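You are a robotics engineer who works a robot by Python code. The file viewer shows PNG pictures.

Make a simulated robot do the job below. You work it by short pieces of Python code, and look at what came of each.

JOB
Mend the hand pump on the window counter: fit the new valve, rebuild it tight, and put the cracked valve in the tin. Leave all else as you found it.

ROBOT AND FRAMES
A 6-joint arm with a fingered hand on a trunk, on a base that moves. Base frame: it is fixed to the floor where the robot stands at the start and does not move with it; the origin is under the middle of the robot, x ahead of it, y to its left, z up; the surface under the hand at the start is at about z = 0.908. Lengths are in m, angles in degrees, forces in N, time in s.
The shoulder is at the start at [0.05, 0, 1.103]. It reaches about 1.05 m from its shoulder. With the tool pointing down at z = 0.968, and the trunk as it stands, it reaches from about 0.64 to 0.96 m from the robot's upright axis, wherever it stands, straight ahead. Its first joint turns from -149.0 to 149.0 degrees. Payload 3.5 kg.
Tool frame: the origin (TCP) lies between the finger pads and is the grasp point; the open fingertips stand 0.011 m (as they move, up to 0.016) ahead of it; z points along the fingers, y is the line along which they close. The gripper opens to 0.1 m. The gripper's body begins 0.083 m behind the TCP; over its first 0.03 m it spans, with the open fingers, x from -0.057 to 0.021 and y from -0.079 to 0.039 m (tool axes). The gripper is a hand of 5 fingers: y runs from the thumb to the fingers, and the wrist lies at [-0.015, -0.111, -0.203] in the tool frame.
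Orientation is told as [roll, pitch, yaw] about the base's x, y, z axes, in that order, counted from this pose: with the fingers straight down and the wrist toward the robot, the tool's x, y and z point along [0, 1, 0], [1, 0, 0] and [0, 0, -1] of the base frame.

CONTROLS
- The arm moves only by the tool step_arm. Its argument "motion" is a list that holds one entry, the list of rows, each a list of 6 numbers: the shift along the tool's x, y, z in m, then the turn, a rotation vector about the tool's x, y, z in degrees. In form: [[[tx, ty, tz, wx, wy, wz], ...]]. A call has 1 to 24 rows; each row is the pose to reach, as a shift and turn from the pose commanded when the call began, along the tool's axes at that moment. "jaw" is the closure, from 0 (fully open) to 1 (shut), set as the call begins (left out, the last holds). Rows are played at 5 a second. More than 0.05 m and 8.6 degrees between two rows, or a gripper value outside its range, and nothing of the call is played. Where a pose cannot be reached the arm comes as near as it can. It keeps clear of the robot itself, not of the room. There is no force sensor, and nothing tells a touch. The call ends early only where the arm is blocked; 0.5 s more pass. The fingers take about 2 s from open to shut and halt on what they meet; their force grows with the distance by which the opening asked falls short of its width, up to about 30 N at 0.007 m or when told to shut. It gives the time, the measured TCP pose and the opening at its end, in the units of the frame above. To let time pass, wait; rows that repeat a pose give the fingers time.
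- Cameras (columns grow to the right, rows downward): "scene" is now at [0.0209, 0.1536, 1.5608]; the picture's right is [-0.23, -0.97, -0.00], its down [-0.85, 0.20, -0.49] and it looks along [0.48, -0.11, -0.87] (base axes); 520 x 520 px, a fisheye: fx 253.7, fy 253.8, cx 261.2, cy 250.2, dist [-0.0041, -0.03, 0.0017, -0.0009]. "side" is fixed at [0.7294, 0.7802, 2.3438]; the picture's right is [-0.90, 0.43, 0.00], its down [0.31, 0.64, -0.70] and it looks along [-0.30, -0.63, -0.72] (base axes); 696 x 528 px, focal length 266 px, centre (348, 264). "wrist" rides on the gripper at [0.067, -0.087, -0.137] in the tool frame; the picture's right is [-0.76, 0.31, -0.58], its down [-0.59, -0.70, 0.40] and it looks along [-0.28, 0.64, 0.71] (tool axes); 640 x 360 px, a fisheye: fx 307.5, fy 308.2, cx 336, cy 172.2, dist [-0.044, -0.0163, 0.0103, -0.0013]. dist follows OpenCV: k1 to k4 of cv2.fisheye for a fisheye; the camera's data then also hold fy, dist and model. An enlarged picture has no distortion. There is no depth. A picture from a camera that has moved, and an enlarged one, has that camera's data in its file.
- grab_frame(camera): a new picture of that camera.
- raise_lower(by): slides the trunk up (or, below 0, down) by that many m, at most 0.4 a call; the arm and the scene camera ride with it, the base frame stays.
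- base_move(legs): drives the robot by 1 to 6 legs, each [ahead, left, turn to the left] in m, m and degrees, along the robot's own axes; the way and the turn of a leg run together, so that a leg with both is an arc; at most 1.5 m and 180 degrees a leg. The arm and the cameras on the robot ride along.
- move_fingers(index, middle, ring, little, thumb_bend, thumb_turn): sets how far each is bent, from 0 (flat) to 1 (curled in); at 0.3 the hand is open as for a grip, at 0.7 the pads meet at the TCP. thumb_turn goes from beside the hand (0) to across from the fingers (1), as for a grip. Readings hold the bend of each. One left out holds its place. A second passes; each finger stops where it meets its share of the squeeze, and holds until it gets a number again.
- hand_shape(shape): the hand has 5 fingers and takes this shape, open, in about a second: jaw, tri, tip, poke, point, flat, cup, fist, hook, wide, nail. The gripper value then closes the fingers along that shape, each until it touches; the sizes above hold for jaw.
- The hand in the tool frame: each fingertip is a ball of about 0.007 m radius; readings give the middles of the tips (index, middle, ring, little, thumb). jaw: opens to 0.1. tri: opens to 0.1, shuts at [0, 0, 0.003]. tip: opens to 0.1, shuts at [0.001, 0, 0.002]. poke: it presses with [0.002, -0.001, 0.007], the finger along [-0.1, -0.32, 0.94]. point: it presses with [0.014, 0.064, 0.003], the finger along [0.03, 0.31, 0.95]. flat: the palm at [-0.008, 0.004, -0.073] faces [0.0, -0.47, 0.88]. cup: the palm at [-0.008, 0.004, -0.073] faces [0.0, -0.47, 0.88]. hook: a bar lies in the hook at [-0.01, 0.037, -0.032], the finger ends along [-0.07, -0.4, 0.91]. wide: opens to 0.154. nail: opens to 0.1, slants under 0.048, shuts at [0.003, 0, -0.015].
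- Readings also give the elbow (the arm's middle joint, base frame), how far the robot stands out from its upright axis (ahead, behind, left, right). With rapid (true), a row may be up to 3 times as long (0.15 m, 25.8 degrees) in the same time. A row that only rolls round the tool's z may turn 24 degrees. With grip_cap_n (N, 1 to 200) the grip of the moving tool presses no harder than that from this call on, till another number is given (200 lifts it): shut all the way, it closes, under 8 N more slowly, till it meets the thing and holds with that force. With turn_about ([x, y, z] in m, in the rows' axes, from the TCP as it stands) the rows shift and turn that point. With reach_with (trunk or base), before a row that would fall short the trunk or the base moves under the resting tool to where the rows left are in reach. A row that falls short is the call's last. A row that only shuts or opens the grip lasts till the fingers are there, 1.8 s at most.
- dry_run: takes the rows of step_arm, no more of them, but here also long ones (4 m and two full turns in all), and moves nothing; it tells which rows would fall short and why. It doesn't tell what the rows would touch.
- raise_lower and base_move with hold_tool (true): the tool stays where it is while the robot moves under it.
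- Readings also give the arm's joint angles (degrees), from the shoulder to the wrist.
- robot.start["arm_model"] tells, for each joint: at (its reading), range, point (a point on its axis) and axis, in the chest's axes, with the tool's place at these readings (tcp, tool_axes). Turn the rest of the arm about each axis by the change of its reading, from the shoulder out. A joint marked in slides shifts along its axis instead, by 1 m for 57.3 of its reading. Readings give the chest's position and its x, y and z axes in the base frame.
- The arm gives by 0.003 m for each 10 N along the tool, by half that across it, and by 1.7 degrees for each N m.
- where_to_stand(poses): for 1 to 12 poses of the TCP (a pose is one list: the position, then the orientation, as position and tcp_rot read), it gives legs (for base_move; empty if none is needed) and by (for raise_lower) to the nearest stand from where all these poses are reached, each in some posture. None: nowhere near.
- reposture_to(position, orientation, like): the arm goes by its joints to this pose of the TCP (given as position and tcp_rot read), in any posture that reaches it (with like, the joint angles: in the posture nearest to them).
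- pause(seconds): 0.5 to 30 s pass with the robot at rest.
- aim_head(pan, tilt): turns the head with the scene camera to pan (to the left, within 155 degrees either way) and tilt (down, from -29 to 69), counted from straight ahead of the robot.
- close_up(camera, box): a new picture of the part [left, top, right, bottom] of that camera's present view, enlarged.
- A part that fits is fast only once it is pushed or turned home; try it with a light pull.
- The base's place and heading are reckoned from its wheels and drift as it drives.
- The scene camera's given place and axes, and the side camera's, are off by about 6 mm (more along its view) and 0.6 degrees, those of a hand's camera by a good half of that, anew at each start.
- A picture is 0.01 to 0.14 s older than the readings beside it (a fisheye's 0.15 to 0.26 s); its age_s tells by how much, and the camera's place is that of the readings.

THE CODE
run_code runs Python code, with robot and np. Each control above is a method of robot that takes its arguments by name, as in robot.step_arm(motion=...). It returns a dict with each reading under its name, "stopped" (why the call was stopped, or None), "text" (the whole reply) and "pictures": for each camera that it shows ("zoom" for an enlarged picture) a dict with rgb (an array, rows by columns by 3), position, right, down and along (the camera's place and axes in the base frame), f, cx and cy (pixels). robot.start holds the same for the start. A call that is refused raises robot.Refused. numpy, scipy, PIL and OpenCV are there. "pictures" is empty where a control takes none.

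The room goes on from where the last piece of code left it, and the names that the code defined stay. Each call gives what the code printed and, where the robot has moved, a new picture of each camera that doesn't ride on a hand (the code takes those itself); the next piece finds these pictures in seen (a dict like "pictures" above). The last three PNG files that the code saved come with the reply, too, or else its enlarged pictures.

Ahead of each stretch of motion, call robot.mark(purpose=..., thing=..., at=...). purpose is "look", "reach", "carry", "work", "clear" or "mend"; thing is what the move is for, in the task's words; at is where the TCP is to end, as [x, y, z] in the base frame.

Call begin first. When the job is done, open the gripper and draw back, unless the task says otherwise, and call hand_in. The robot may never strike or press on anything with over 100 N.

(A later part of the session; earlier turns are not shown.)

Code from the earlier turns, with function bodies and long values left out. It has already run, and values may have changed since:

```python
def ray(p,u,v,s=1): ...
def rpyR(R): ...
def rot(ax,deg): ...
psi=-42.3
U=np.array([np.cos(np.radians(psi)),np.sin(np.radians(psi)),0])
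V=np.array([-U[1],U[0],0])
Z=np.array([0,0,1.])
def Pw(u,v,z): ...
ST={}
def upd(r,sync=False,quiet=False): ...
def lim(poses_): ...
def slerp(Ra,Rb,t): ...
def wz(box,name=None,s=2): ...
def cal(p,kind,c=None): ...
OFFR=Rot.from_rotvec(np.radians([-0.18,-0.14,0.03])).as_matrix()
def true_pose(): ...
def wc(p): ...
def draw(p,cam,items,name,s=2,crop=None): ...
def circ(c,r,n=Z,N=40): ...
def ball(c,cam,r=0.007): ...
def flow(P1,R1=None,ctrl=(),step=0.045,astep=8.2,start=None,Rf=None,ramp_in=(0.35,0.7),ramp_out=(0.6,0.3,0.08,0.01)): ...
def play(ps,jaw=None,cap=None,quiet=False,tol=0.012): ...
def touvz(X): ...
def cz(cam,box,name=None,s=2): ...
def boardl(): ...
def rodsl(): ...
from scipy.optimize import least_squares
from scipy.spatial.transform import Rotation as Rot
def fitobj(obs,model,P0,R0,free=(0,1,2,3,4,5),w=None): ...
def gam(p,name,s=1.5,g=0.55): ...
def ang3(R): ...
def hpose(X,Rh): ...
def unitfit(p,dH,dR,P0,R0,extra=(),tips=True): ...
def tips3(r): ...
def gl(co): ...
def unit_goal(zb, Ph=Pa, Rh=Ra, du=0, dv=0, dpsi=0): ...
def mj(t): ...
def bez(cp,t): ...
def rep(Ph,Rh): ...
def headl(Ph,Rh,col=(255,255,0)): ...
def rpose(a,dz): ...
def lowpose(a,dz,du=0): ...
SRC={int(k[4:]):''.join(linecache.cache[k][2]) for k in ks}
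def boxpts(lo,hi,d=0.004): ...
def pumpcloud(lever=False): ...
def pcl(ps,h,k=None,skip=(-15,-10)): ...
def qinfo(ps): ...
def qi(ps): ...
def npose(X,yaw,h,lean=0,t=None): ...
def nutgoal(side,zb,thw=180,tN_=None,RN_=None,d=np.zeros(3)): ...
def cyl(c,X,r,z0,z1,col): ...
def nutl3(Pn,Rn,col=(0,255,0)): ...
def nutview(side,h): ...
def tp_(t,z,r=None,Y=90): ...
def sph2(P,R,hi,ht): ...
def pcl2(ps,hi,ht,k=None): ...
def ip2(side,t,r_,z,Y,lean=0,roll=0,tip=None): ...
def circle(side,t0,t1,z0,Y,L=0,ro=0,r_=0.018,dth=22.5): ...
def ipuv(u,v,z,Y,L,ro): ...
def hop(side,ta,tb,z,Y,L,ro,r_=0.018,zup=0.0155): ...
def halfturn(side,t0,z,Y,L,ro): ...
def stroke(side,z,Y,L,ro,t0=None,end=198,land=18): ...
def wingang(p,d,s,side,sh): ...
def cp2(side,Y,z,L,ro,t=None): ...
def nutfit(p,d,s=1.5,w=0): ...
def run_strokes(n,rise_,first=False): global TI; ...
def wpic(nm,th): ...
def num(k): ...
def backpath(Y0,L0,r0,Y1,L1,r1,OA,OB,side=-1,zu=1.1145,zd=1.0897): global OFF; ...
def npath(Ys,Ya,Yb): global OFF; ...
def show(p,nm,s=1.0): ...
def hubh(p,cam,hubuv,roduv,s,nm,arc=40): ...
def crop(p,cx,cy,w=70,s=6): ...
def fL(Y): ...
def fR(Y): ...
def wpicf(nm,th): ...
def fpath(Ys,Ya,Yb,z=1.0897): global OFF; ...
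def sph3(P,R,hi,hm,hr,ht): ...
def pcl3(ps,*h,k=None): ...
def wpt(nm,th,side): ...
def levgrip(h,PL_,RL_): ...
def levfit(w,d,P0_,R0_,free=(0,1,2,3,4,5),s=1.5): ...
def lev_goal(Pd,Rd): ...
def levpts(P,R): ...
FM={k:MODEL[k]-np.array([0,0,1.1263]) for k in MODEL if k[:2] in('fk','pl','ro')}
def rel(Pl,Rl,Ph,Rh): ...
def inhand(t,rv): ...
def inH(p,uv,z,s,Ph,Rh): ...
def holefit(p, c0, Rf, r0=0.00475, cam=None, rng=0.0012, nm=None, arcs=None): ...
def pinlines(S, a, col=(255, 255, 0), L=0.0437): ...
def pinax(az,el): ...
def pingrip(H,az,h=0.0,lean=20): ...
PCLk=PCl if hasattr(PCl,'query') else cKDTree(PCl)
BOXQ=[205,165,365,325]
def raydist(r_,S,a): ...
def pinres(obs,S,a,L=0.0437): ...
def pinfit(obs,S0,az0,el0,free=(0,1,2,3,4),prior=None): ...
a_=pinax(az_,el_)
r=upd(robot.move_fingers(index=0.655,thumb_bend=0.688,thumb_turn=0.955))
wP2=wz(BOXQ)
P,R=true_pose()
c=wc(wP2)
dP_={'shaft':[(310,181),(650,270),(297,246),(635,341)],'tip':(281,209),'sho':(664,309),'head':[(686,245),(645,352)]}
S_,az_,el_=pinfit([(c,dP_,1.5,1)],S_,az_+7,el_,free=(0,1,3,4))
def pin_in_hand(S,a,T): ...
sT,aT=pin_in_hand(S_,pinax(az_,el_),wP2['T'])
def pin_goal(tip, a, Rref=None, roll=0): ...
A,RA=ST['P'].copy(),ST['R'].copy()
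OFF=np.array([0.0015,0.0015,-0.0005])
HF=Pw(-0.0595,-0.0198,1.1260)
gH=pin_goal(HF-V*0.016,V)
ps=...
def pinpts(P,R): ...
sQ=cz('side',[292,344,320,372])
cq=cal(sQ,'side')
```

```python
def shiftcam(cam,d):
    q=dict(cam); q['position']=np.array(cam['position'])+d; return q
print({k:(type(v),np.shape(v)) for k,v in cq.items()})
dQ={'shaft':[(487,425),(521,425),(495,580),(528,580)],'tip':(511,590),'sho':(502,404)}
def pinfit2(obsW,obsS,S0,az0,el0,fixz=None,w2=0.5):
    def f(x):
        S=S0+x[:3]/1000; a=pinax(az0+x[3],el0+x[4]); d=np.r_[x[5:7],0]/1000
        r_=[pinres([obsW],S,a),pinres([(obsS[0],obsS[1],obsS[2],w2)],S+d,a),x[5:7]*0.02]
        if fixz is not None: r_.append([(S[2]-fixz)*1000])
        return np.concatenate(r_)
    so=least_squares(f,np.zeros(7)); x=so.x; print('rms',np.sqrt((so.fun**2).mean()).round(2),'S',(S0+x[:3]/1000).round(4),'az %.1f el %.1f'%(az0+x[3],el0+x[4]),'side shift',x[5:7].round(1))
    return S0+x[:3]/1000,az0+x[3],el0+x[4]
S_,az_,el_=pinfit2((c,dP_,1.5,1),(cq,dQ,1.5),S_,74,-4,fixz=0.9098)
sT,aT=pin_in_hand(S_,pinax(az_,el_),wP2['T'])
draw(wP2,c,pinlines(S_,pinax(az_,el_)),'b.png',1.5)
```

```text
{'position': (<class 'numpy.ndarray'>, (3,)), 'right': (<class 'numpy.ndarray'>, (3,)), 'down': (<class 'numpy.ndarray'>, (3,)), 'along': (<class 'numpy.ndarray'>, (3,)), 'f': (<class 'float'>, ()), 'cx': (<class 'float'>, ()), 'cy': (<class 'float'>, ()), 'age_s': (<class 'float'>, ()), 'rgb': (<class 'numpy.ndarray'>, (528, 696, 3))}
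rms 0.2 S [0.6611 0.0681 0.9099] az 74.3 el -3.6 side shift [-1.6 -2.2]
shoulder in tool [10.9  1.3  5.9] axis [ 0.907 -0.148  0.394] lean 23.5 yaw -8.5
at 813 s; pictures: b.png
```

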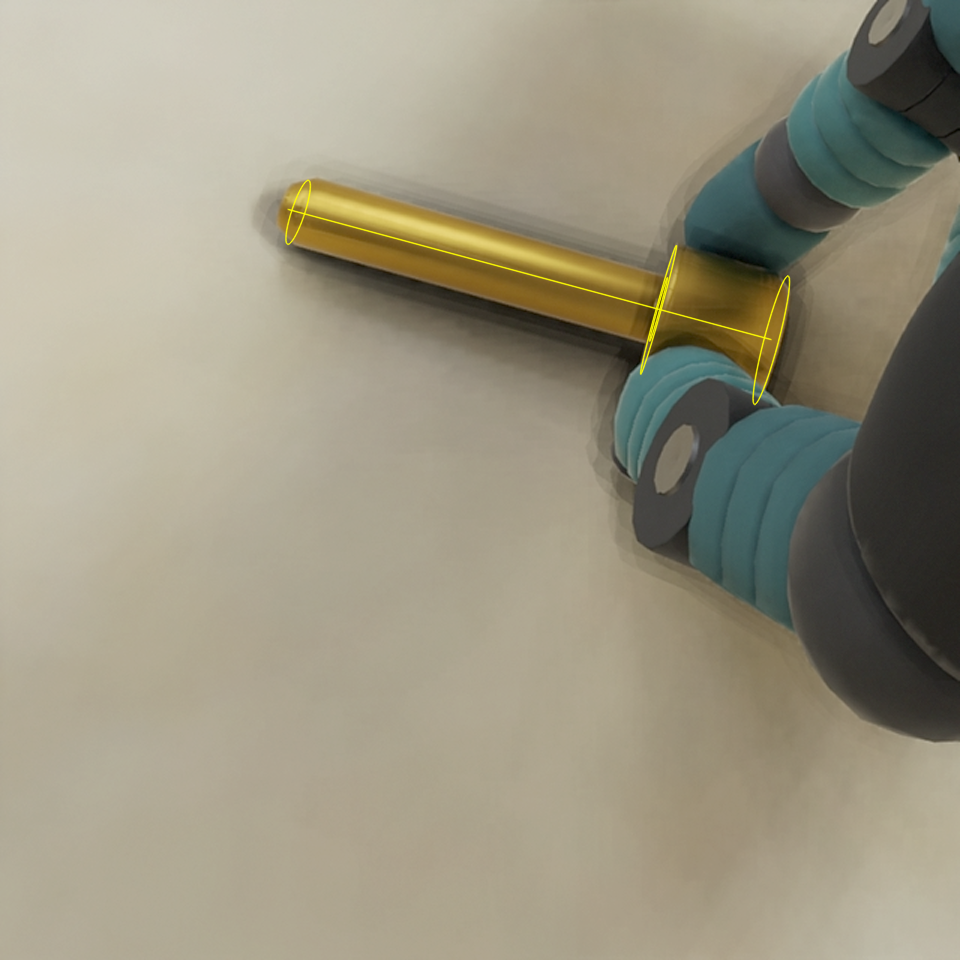

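```python
gH=pin_goal(HF-V*0.016,V); print(rpyR(gH[1]),touvz(gH[0]))
ps=flow(*gH,ctrl=[A+Z*0.10,A+Z*0.26-U*0.05,gH[0]-V*0.08+Z*0.02],step=0.036,ramp_in=(0.15,0.4,0.7),ramp_out=(0.7,0.45,0.25,0.1,0.02))
print(len(ps),lim(ps),min(min(pcl2([p_],0.013,0.013,k=PCLk)[0],round(PCLk.query(pinpts(*p_))[0].min()*1000-4)) for p_ in ps))
robot.mark(purpose='carry',thing='pivot pin',at=[float(v) for v in gH[0]])
r=play(ps); print(r['fingertips'],r['bend'])
BOXI=[170,120,360,310]
wI=wz(BOXI); wI['T']=true_pose(); P,R=true_pose(); c=wc(wI)
draw(wI,c,pinlines(P+R@sT,R@aT)+[(circ(HF,0.0046,V),(255,0,255))],'a.png',2)
sI=cz('side',[342,356,374,388]); gam(sI,'c.png',1.5,g=0.8)
cI=cz('scene',[155,152,195,187]); gam(cI,'b.png',1.5,g=0.7)
```

```text
[ 23.5409   0.2184 -35.4546] [[-0.0633 -0.0936  1.1276]]
19 ([], array([-37. ,  78.4,   0. ,   1.4, -41.8, -89.8,  82.6]), array([ -2.4, 102.1,   0. ,   6.9, -31. , -48.1, 111.7])) 14
t 817.1 stop None pos [0.4337 0.2864 1.1273] rpy [23.3, 0.4, -34.9] gap 0.0106 err mm [-0.2  1.1 -0.3] deg [-0.09  0.29  0.56] q [-36.9  99.5   0.    7.  -41.5 -89.5 111.2] chest z 1.2097
[[0.0071, 0.0112, 0.0031], [-0.0098, -0.0194, -0.0297], [-0.0235, -0.0217, -0.0387], [-0.032, -0.0201, -0.0475], [0.0056, -0.0136, 0.0024]] [0.67, 0.92, 0.94, 0.97, 0.64, 0.98]
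at 817 s; pictures: scene, side, a.png, c.png, b.png
```

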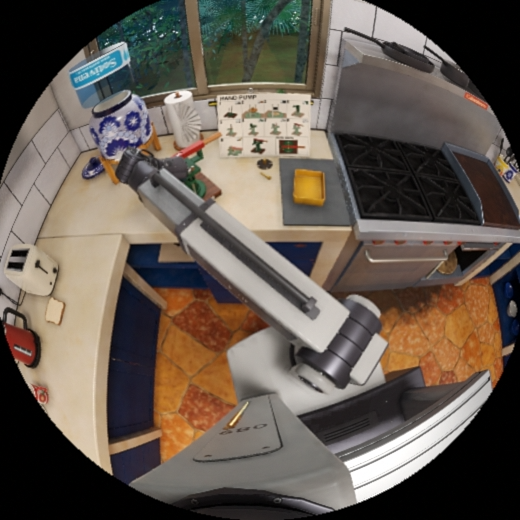

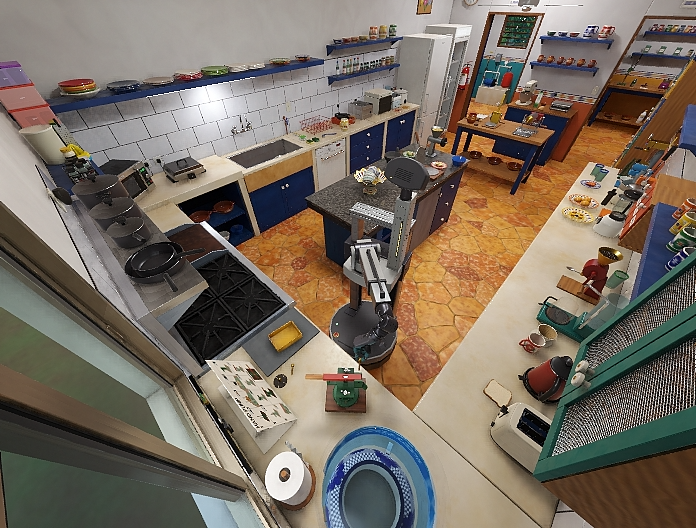

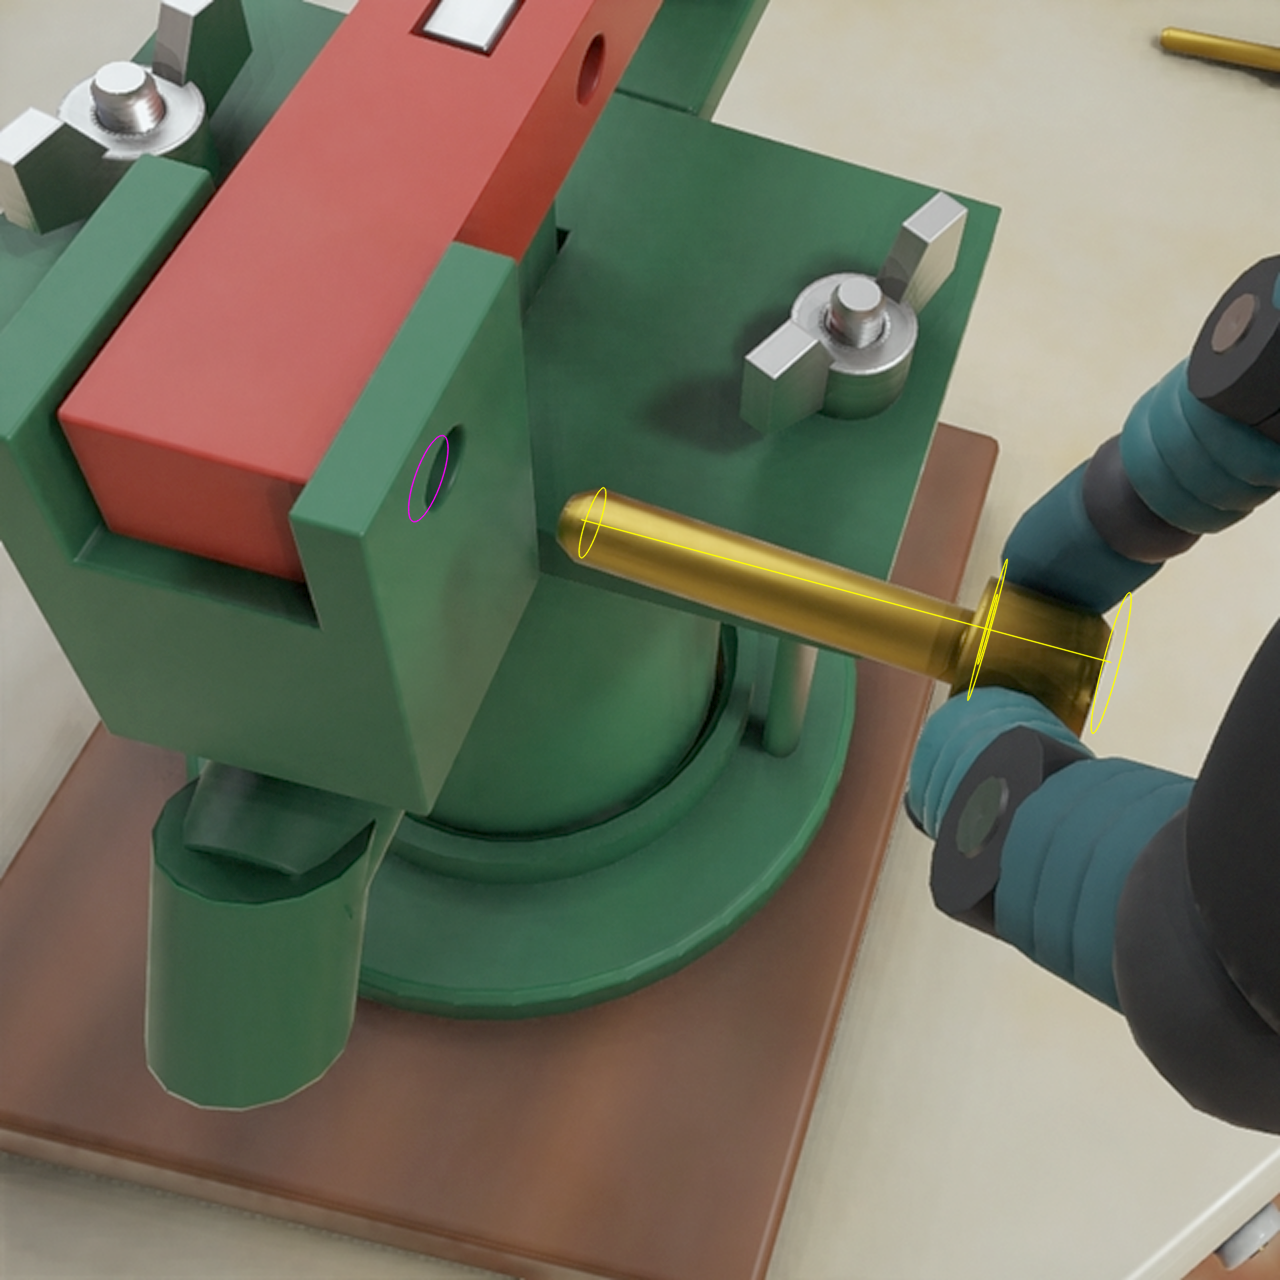

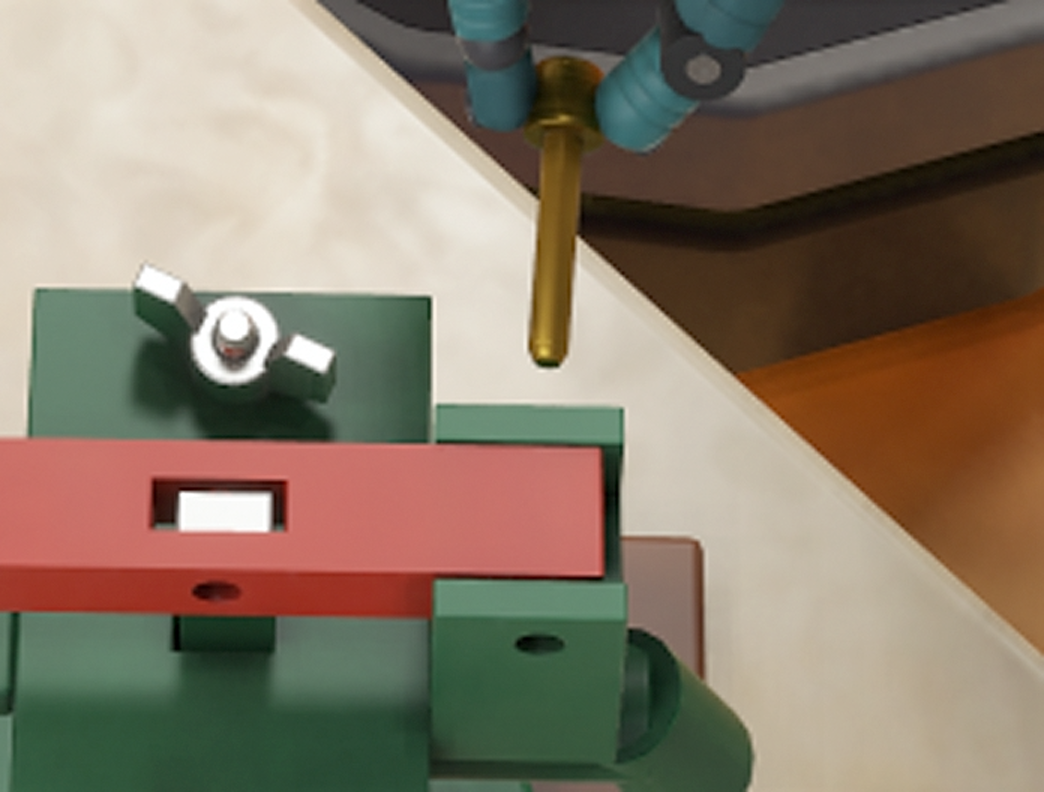

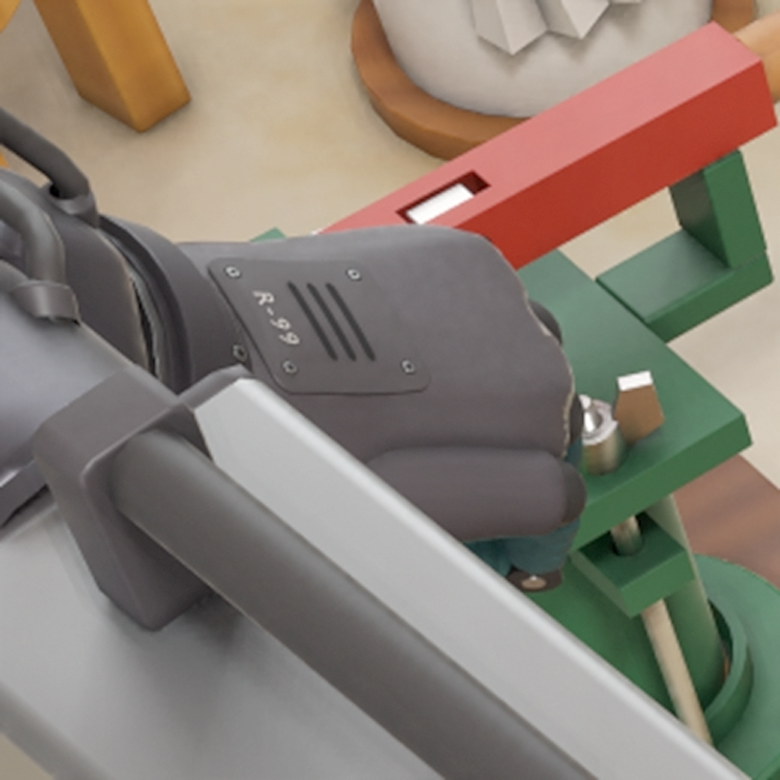

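```python
FM['fh_n']=np.array([-0.0595,-0.0195,0.0001]); FM['fh_f']=np.array([-0.0595,0.0195,0.0001])
PL_=0.0445
def pinres(obs,S,a,L=None):
    L=L or PL_; res=[]
    for cam,d,s,w in obs:
        for uv in d.get('shaft',[]): res.append((abs(raydist(ray(cam,*uv,s),S,a)[0])-0.00375)*w)
        for uv in d.get('head',[]): res.append((abs(raydist(ray(cam,*uv,s),S,a)[0])-0.0076)*w)
        for k,X in (('tip',S+a*L),('sho',S),('end',S-a*0.0136)):
            if k in d:
                o,dd=ray(cam,*d[k],s); res+=list(np.cross(dd,X-o)*w*0.5)
    return np.array(res)*1000
def pinrel(wI,hW,pW,sI,hS,pS,hole,sW=2,sS=1.5,model=None,free=(0,1,2,5)):
    model=model or FM; cw=wc(wI); cs_=cal(sI,'side')
    Ph,Rh=fitobj([(cw,hW,sW)],model,Pw(0,0,1.1263),rot(Z,psi),free=free); Ps,Rs=fitobj([(cs_,hS,sS)],model,Pw(0,0,1.1263),rot(Z,psi),free=(0,1,5))
    print('head by wrist',(touvz(Ph)[0]*1000).round(1),Rot.from_matrix(rot(Z,psi).T@Rh).as_rotvec(degrees=True).round(2),'by side',(touvz(Ps)[0]*1000).round(1),Rot.from_matrix(rot(Z,psi).T@Rs).as_rotvec(degrees=True).round(2))
    P,R=wI['T']; S0=Rh.T@(P+R@sT-Ph)
    def f(x):
        S=S0+x[:3]/1000; a=pinax(90+x[3],x[4])
        return np.r_[pinres([(cw,pW,sW,1)],Ph+Rh@S,Rh@a),pinres([(cs_,pS,sS,0.6)],Ps+Rs@S,Rs@a)]
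    so=least_squares(f,np.zeros(5)); x=so.x; S=S0+x[:3]/1000; a=pinax(90+x[3],x[4])
    print('rms',np.sqrt((so.fun**2).mean()).round(2),'tip-hole',((S+a*PL_-hole)*1000).round(1),'shoulder-hole',((S-hole)*1000).round(1),'yaw %.1f el %.1f'%(x[3],x[4]))
    s_,a_=pin_in_hand(Ph+Rh@S,Rh@a,wI['T'])
    draw(wI,cw,pinlines(Ph+Rh@S,Rh@a,L=PL_)+[(circ(Ph+Rh@hole,0.0046,Rh[:,1]),(255,0,255))],'a.png',1.5)
    return Ph,Rh,s_,a_
hW={'fk_hni':(455,241),'fk_hn':(518,260),'fk_pn':(361,537),'fk_pni':(290,515),'fk_hfi':(211,172),'fk_hf':(142,153),'fk_pfi':(8,441),'pl_hn':(1001,207),'fh_n':(446,467)}
pW={'shaft':[(595,492),(965,609),(575,562),(945,681)],'tip':(561,522),'sho':(975,645),'head':[(998,577)]}
hS={'fk_hn':(437,405),'fk_pn':(623,409),'fk_pni':(622,444),'fk_hf':(434,615),'fk_pf':(626,619),'fk_hfi':(435,580),'fk_pfi':(626,584),'pl_pn':(431,297),'pl_hn':(35,289),'fh_f':(540,644)}
pS={'shaft':[(541,140),(529,345),(582,142),(568,347)],'tip':(547,359),'sho':(563,124)}
out=pinrel(wI,hW,pW,sI,hS,pS,FM['fh_n'],free=(0,1,2,3,4,5))
out=pinrel(wI,hW,pW,sI,hS,pS,FM['fh_n'])
Ph,Rh=out[:2]
print('lever end',[inH(wI,q,0.009,2,Ph,Rh) for q in ((57,412),)])
wZ=wz([200,190,300,260]); gam(wZ,'b.png',2,g=0.55)
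```

```text
rms 1.62 max 3.6
rms 1.49 max 4.7
head by wrist [   0.8   -1.8 1127.9] [ 0.68 -0.47  0.01] by side [   0.    -0.3 1126.3] [0.   0.   0.39]
rms 0.19 tip-hole [ -1.8 -13.4  -0.5] shoulder-hole [ -5.  -57.7   2.2] yaw -4.1 el -3.4
shoulder in tool [11.9 -2.9  3.4] axis [ 0.895 -0.076  0.44 ] lean 26.2 yaw -4.4
rms 2.15 max 5.6
rms 1.49 max 4.7
head by wrist [   0.4   -2.  1127.9] [0.  0.  0.1] by side [   0.    -0.3 1126.3] [0.   0.   0.39]
rms 0.23 tip-hole [ -1.8 -13.3  -0.7] shoulder-hole [ -5.  -57.6   1.2] yaw -4.1 el -2.5
shoulder in tool [11.9 -3.1  2.8] axis [ 0.896 -0.078  0.437] lean 26.0 yaw -4.5
lever end [array([-69.4,  12.2,   9. ])]
at 817 s; pictures: a.png, b.png
```

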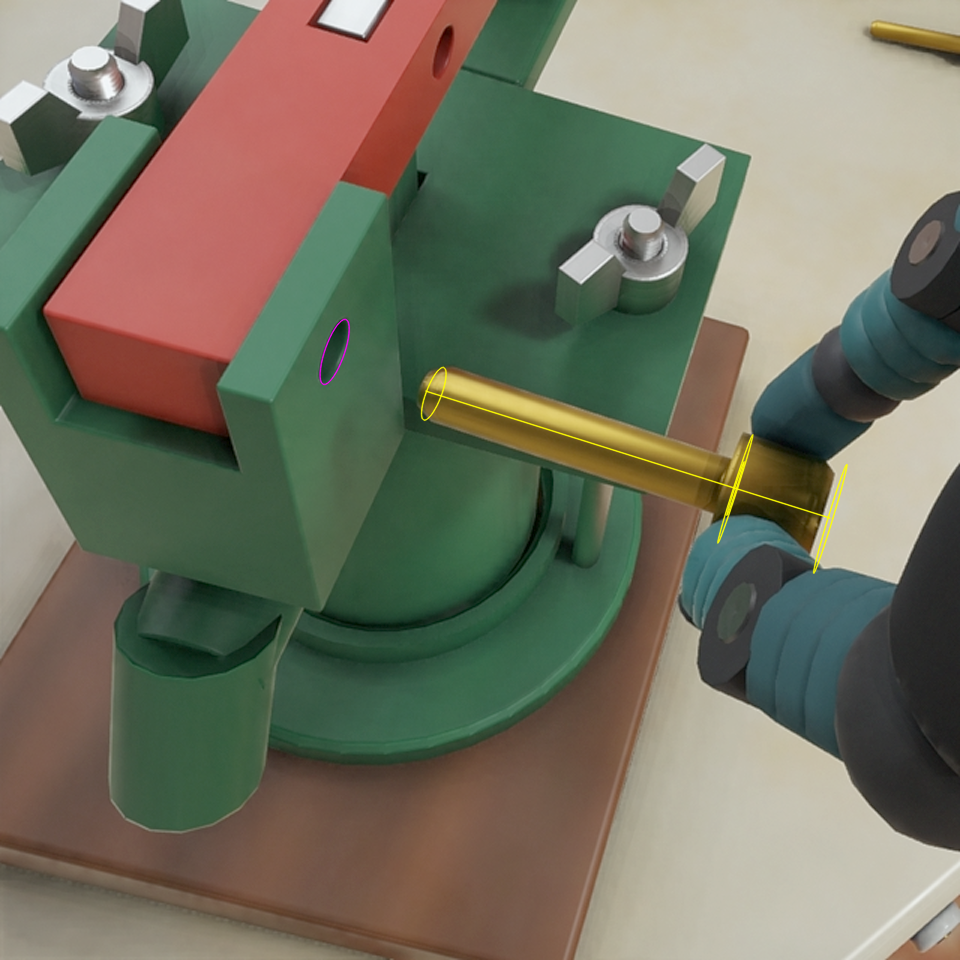

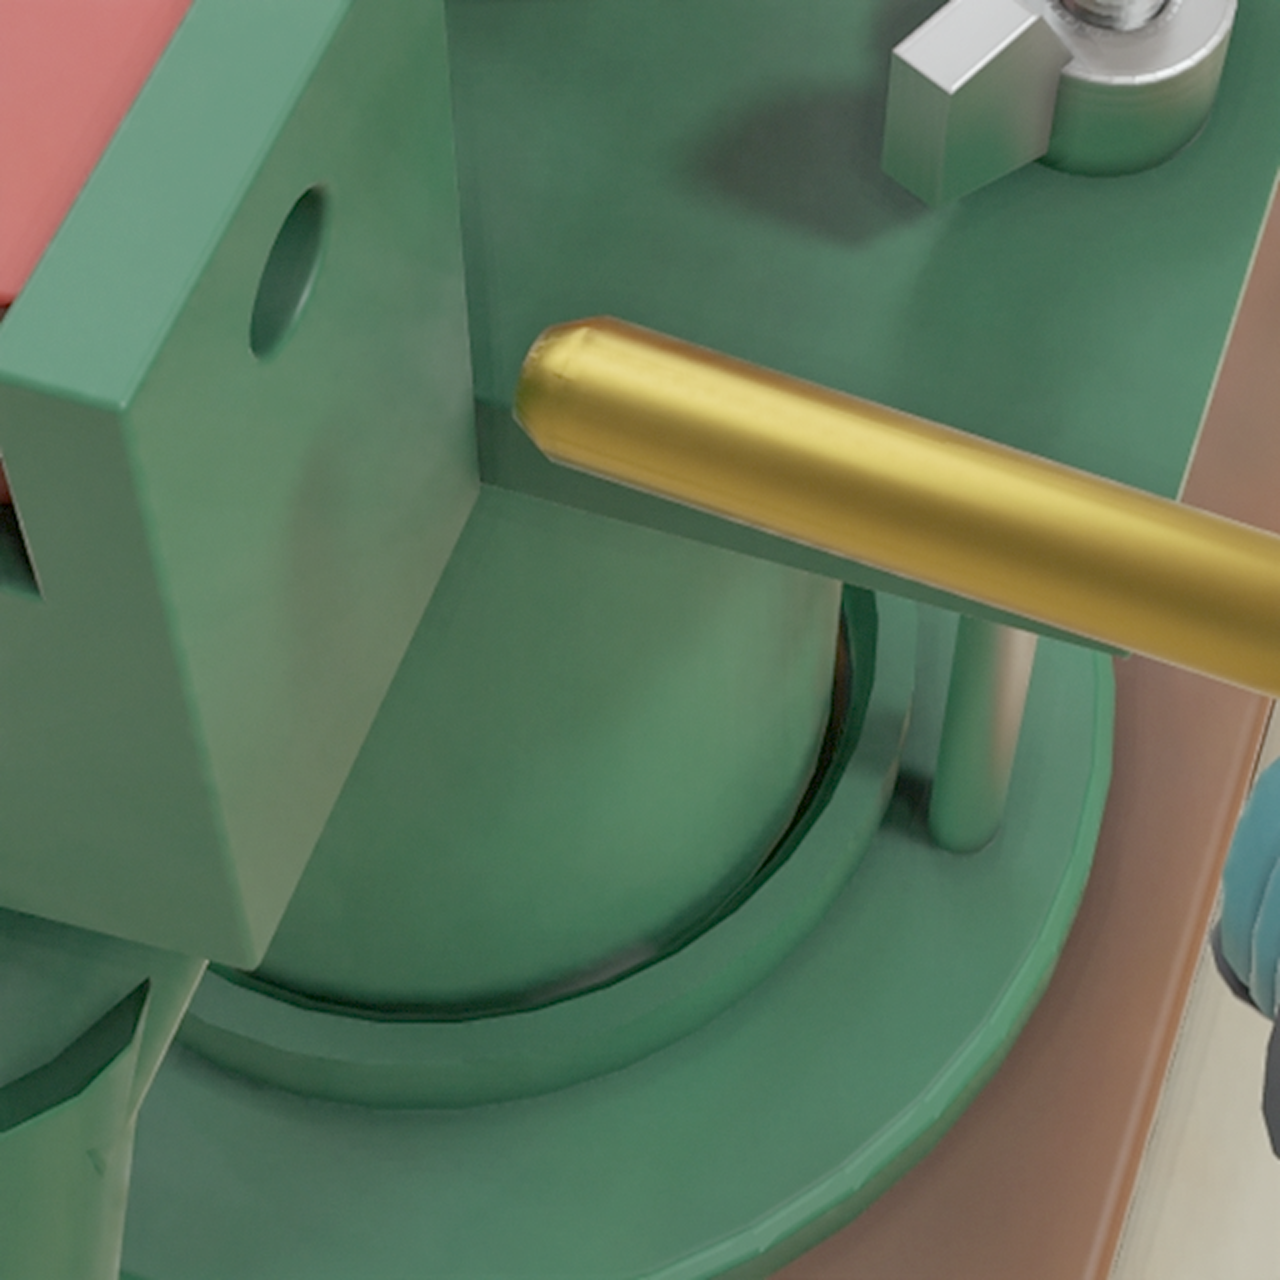

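```python
sT=np.array([0.0119,-0.0030,0.0031]); aT=np.array([0.8955,-0.077,0.4385]); aT/=np.linalg.norm(aT)
def pin_goal(tip,a,roll=0):
    y=np.cross(a,Z); y/=np.linalg.norm(y); y=Rot.from_rotvec(a*np.radians(roll)).apply(y)
    yt=np.array([0,1.,0]); yt=yt-aT*(yt@aT); yt/=np.linalg.norm(yt)
    R=np.array([a,y,np.cross(a,y)]).T@np.array([aT,yt,np.cross(aT,yt)])
    return (tip-R@(sT+aT*PL_)-OFF,OFFR.T@R)
HF=Ph+Rh@FM['fh_n']; VH=Rh[:,1]
g=pin_goal(HF-VH*0.003-Z*0.0004,VH); print(rpyR(g[1]),(g[0]-ST['P'])*1000,lim([g]))
A,RA=ST['P'].copy(),ST['R'].copy()
ps=[(A+(g[0]-A)*t,slerp(RA,g[1],t)) for t in (0.12,0.4,0.7,0.9,0.98,1,1)]
robot.mark(purpose='carry',thing='pivot pin',at=[float(v) for v in g[0]])
r=play(ps); print(r['fingertips'],r['bend'])
wI=wz(BOXI); wI['T']=true_pose(); P,R=true_pose(); c=wc(wI)
draw(wI,c,pinlines(P+R@sT,R@aT,L=PL_)+[(circ(HF,0.0046,V),(255,0,255))],'a.png',2)
sI=cz('side',[342,356,374,388]); gam(sI,'c.png',1.5,g=0.8)
```

```text
[ 26.171    0.213  -31.2442] [ 9.7547  6.4945 -1.9273] ([], array([-35.9,  98.9,   0. ,   6.4, -41.5, -83.9, 109.8]), array([-35.9,  98.9,   0. ,   6.4, -41.5, -83.9, 109.8]))
t 818.8 stop None pos [0.444  0.2913 1.1243] rpy [26.0, 0.4, -31.1] gap 0.0106 err mm [ 0.3 -0.5 -1.4] deg [-0.05  0.25  0.15] q [-35.9  99.    0.    6.5 -41.2 -83.9 109.5] chest z 1.2097
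[[0.0071, 0.0112, 0.0031], [-0.0098, -0.0194, -0.0297], [-0.0235, -0.0217, -0.0387], [-0.032, -0.0201, -0.0475], [0.0056, -0.0136, 0.0024]] [0.67, 0.92, 0.94, 0.97, 0.64, 0.98]
at 819 s; pictures: scene, side, a.png, c.png
```

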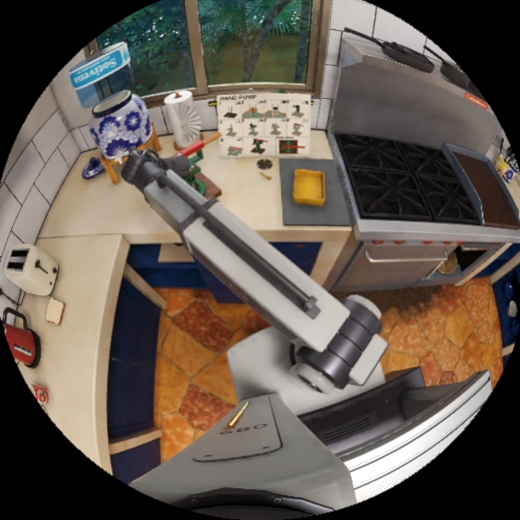

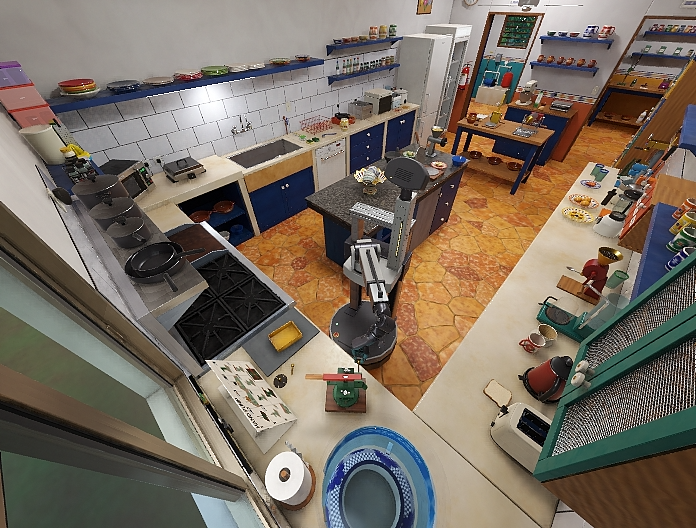

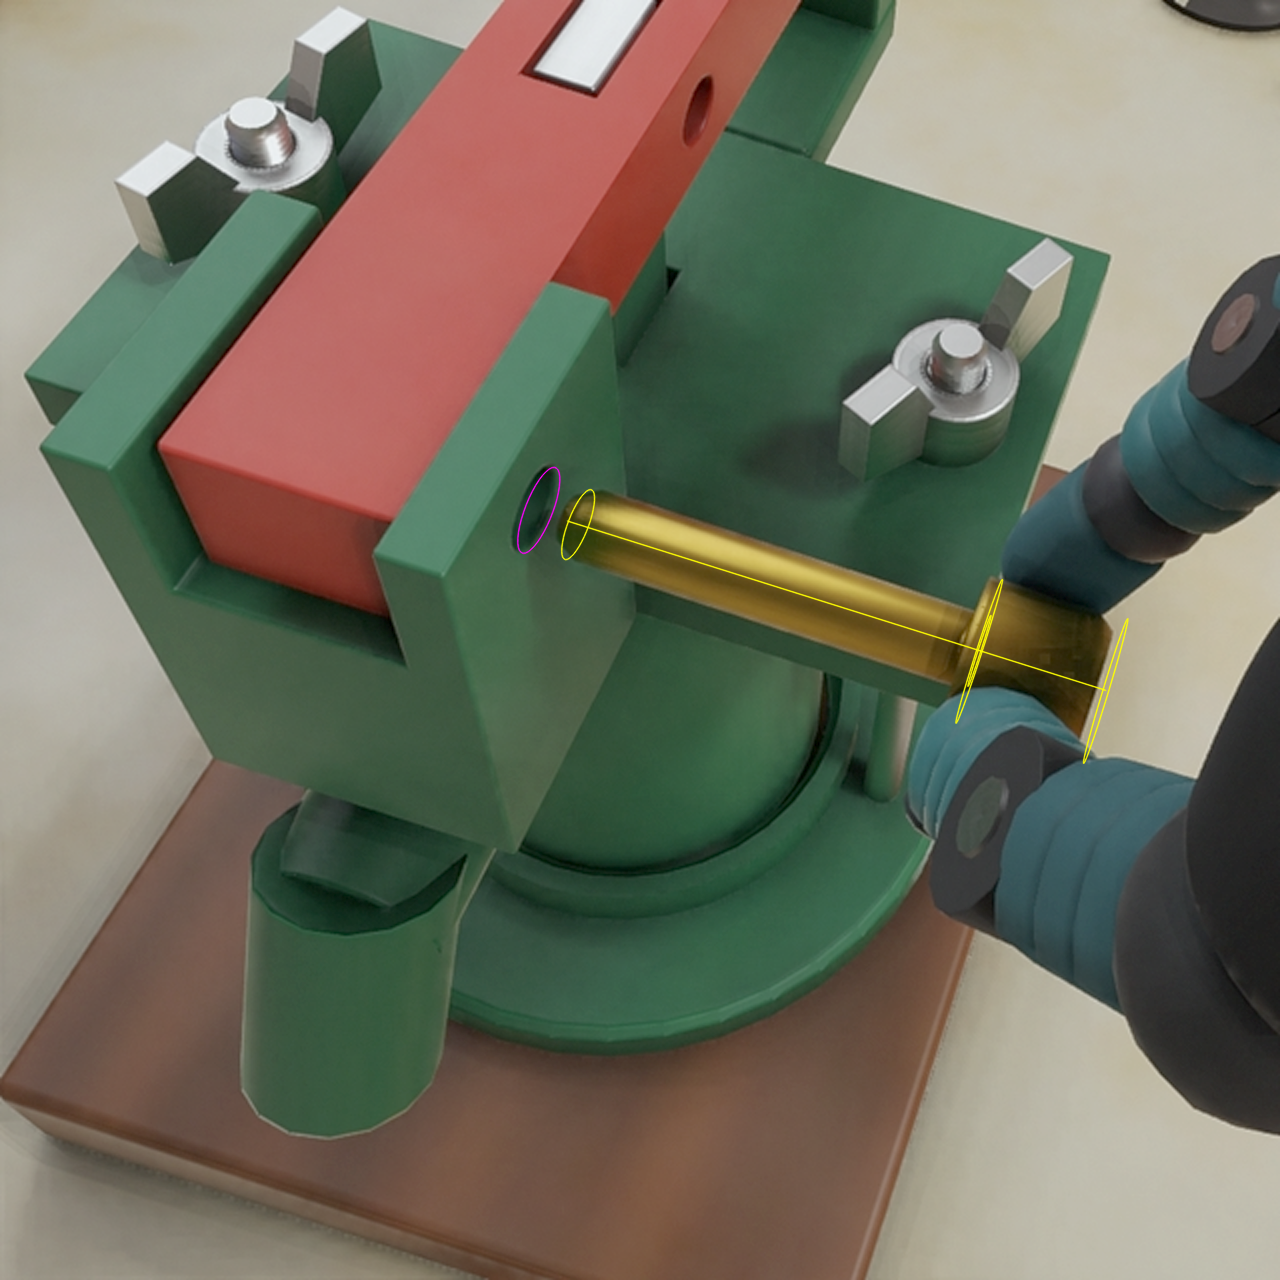

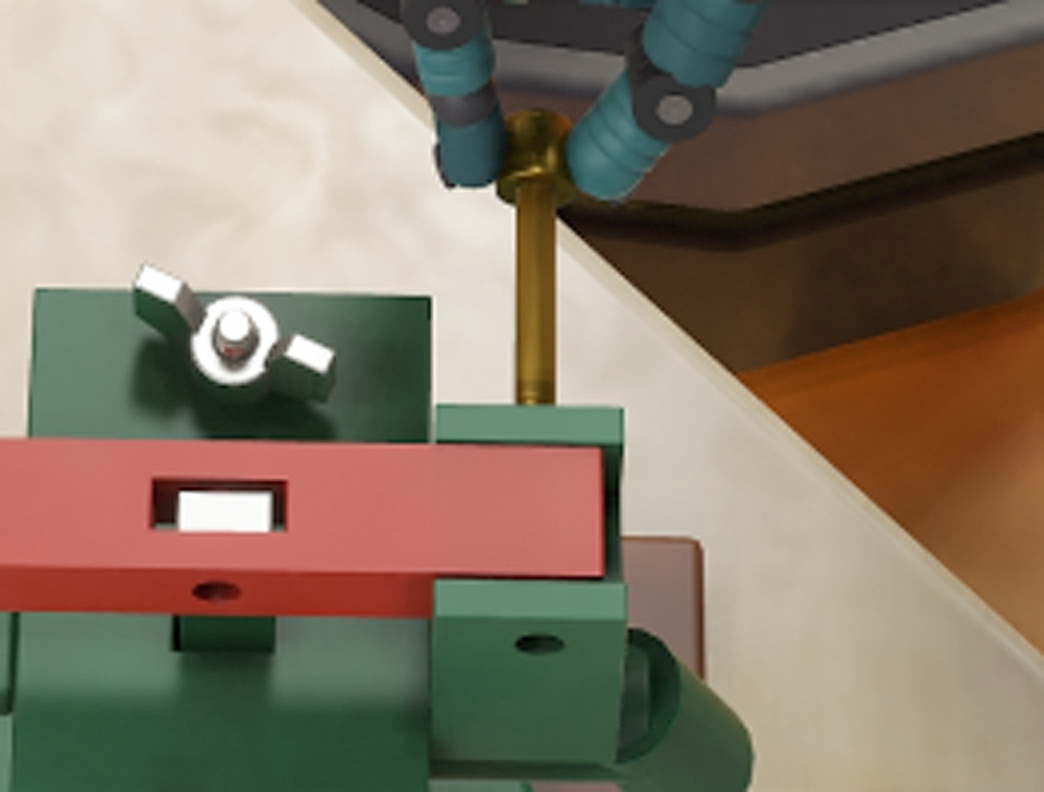

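```python
import linecache
lc=[k for k in linecache.cache.keys() if not k.startswith('/')]
for k in sorted(lc,key=num):
    try: SRC[num(k)]=''.join(linecache.cache[k][2])
    except Exception as e: pass
ks=sorted(SRC.keys()); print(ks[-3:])
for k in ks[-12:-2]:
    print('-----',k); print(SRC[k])
```

```text
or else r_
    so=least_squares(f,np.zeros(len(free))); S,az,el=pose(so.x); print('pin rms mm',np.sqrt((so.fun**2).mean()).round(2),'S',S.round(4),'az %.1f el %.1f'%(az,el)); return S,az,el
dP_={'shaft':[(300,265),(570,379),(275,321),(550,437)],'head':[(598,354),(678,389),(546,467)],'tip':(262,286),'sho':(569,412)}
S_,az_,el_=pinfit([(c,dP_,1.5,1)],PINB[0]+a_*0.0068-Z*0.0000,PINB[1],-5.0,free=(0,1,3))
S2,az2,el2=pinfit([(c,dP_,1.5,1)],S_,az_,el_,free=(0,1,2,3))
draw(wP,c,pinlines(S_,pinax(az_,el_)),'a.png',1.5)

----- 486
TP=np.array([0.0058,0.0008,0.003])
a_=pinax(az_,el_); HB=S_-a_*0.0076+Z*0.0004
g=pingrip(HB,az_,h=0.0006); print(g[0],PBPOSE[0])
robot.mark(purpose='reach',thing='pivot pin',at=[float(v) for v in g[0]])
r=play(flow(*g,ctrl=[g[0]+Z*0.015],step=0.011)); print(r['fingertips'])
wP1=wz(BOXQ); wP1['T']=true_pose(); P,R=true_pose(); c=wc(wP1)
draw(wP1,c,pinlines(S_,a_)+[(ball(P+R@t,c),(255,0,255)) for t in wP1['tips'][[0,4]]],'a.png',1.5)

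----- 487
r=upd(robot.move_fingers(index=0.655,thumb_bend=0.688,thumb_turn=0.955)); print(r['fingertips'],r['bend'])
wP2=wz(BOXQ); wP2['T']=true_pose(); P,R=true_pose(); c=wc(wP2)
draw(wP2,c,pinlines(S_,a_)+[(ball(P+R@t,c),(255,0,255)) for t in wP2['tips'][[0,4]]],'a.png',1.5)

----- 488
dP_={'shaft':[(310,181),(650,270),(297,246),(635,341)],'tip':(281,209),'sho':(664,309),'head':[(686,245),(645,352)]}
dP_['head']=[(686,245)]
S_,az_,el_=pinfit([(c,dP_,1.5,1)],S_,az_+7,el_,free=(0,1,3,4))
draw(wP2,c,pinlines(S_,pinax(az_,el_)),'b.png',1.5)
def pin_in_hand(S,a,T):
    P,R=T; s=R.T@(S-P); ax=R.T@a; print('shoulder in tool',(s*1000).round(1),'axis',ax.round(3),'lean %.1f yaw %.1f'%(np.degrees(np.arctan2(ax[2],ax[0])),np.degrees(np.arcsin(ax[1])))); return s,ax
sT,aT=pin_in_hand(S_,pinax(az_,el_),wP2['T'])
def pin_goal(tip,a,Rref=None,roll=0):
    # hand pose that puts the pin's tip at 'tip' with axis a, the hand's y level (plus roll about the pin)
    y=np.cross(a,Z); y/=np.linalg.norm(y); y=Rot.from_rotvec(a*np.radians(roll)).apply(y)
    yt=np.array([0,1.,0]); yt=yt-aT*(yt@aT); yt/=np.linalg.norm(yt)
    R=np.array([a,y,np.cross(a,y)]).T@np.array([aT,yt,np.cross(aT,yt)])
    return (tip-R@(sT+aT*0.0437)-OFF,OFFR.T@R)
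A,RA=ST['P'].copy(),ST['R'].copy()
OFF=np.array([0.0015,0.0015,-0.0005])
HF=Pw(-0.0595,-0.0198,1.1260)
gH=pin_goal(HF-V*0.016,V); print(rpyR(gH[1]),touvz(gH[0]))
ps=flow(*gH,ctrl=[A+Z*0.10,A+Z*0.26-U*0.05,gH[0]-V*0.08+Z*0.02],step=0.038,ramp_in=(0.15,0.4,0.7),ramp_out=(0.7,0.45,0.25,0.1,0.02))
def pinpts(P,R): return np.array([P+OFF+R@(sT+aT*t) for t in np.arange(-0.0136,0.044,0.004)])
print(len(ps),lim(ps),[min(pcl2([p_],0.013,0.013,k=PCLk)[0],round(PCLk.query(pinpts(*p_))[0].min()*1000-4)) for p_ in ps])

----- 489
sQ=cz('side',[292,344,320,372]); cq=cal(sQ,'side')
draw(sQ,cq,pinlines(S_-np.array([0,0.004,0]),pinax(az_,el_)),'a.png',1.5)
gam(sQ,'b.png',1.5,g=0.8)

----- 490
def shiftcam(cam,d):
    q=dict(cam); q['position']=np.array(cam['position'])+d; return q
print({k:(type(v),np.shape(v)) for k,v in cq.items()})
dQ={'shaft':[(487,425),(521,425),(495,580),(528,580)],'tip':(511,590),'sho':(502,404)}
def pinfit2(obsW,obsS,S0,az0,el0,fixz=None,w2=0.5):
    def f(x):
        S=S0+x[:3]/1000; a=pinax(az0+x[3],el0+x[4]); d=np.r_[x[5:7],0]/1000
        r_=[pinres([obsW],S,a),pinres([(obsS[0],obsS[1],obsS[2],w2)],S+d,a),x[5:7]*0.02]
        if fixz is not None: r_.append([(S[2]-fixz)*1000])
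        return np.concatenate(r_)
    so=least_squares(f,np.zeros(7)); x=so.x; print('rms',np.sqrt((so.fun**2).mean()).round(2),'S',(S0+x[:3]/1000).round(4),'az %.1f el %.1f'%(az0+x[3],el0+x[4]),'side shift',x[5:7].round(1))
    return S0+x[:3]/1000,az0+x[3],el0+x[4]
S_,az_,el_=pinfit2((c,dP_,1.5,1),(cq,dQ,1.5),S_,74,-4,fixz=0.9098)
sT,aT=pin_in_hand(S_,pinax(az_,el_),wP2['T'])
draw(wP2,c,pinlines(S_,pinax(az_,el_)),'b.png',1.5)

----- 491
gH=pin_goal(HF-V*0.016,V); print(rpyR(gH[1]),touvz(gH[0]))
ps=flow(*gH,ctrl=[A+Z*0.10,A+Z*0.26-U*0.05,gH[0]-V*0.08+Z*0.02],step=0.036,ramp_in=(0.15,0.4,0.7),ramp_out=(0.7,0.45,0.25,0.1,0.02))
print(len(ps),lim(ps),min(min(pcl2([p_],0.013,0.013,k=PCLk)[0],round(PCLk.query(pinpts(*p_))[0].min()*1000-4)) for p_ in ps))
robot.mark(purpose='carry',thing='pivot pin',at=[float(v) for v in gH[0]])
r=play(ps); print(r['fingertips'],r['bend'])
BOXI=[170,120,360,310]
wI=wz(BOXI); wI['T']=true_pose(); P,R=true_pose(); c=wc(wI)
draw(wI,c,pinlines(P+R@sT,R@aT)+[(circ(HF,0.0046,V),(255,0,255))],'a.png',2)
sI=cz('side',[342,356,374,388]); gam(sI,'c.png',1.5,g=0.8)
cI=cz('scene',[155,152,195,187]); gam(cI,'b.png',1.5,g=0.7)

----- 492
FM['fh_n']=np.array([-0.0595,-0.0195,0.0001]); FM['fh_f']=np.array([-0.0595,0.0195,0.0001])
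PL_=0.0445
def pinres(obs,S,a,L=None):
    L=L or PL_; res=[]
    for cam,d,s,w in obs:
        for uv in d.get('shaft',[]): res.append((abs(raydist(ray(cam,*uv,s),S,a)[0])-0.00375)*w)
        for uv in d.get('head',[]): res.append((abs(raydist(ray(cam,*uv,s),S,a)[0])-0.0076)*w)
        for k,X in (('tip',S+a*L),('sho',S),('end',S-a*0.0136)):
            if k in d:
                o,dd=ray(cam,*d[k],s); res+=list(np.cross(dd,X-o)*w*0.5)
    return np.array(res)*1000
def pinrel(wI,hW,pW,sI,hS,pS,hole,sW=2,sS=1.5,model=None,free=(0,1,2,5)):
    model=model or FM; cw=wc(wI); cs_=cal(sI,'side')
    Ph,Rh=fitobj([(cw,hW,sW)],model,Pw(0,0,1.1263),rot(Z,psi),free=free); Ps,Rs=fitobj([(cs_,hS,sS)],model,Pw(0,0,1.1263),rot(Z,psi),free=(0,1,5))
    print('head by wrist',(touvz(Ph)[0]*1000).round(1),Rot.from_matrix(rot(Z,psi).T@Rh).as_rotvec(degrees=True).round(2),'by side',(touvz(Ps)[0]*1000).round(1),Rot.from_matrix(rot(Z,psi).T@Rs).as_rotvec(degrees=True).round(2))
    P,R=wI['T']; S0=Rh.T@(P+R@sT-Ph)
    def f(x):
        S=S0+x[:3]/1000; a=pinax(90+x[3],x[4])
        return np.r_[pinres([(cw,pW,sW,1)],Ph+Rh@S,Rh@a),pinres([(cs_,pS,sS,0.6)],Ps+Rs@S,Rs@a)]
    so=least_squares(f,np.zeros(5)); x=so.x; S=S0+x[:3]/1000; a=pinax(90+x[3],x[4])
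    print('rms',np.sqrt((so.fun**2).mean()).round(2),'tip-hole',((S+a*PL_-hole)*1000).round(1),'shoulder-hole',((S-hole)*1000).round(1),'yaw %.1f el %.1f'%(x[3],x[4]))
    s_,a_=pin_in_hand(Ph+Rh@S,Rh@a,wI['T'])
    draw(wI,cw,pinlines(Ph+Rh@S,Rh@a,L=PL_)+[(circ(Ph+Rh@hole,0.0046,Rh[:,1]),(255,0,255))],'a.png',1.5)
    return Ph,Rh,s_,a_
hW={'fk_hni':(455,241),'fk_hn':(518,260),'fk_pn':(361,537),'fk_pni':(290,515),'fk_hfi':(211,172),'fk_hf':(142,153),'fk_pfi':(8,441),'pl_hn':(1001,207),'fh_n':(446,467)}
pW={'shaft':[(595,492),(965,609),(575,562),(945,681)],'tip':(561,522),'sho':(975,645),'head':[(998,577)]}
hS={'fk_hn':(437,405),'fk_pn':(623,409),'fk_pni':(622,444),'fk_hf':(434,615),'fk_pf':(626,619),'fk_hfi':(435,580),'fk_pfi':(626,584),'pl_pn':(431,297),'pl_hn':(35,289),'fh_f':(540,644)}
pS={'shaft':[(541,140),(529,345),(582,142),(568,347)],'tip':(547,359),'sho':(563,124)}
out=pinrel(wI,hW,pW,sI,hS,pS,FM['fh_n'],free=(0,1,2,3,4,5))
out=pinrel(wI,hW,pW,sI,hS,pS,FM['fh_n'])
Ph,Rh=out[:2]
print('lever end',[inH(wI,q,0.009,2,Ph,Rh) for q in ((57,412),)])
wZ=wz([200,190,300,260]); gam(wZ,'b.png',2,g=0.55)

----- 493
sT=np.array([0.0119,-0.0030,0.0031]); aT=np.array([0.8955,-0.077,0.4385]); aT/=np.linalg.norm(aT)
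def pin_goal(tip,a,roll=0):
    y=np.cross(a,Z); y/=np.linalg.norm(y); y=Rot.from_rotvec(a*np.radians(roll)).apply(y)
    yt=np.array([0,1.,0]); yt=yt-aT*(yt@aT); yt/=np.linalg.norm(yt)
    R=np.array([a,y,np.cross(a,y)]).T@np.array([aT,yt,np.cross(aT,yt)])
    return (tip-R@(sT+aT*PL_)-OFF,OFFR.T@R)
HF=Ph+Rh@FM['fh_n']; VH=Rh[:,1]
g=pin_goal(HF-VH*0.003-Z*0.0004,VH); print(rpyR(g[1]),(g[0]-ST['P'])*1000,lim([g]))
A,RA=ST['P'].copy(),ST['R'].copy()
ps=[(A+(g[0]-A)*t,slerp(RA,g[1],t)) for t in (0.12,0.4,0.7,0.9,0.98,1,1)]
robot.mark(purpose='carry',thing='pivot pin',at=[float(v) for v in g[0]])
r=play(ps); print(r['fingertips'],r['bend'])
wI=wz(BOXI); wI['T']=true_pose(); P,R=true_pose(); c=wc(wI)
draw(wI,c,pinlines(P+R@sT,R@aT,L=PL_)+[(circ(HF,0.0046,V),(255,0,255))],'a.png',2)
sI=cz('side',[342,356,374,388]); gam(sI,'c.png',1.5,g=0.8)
at 819 s; pictures: none, as the robot has not moved
```

```python
print(ST['P'],rpyR(ST['R']),HF,VH,OFF)
s0=cz('side',[322,356,382,416])
w0=wz(BOXI); w0['T']=true_pose()
ds=(-0.0025,-0.001,0.001,0.003,0.005,0.007,0.009,0.0105,0.011,0.011)
ps=[pin_goal(HF+VH*d-Z*0.0005-U*0.0003,VH) for d in ds]
print(lim(ps))
robot.mark(purpose='work',thing='pivot pin',at=[float(v) for v in ps[-1][0]])
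r=play(ps); print(r['fingertips'],r['bend'],r['stopped'])
wI=wz(BOXI); wI['T']=true_pose(); P,R=true_pose(); c=wc(wI)
draw(wI,c,pinlines(P+R@sT,R@aT,L=PL_)+[(circ(HF,0.0046,V),(255,0,255))],'a.png',2)
sI=cz('side',[342,356,374,388]); gam(sI,'c.png',1.5,g=0.8)
sB=cz('side',[322,356,382,416]); draw(sB,cal(sB,'side'),rodsl()+boardl(),'b.png',1.5)
```

```text
[0.4437 0.2918 1.1257] [ 26.171    0.213  -31.2442] [0.4703 0.3475 1.128 ] [0.4509 0.8926 0.    ] [ 0.0015  0.0015 -0.0005]
([], array([-36. ,  98.7,   0. ,   6.4, -41.5, -83.9, 109.8]), array([-35.8,  98.9,   0. ,   7.2, -41.5, -83.6, 109.8]))
t 820.9 stop None pos [0.4483 0.305  1.1257] rpy [26.0, 0.4, -31.0] gap 0.0106 err mm [-1.4  0.6  0.1] deg [-0.05  0.25  0.25] q [-35.8  98.9   0.    7.2 -41.1 -83.8 109.5] chest z 1.2097
[[0.0071, 0.0112, 0.0031], [-0.0098, -0.0194, -0.0297], [-0.0235, -0.0217, -0.0387], [-0.032, -0.0201, -0.0475], [0.0056, -0.0136, 0.0024]] [0.67, 0.92, 0.94, 0.97, 0.64, 0.98] None
at 821 s; pictures: scene, side, a.png, c.png, b.png
```

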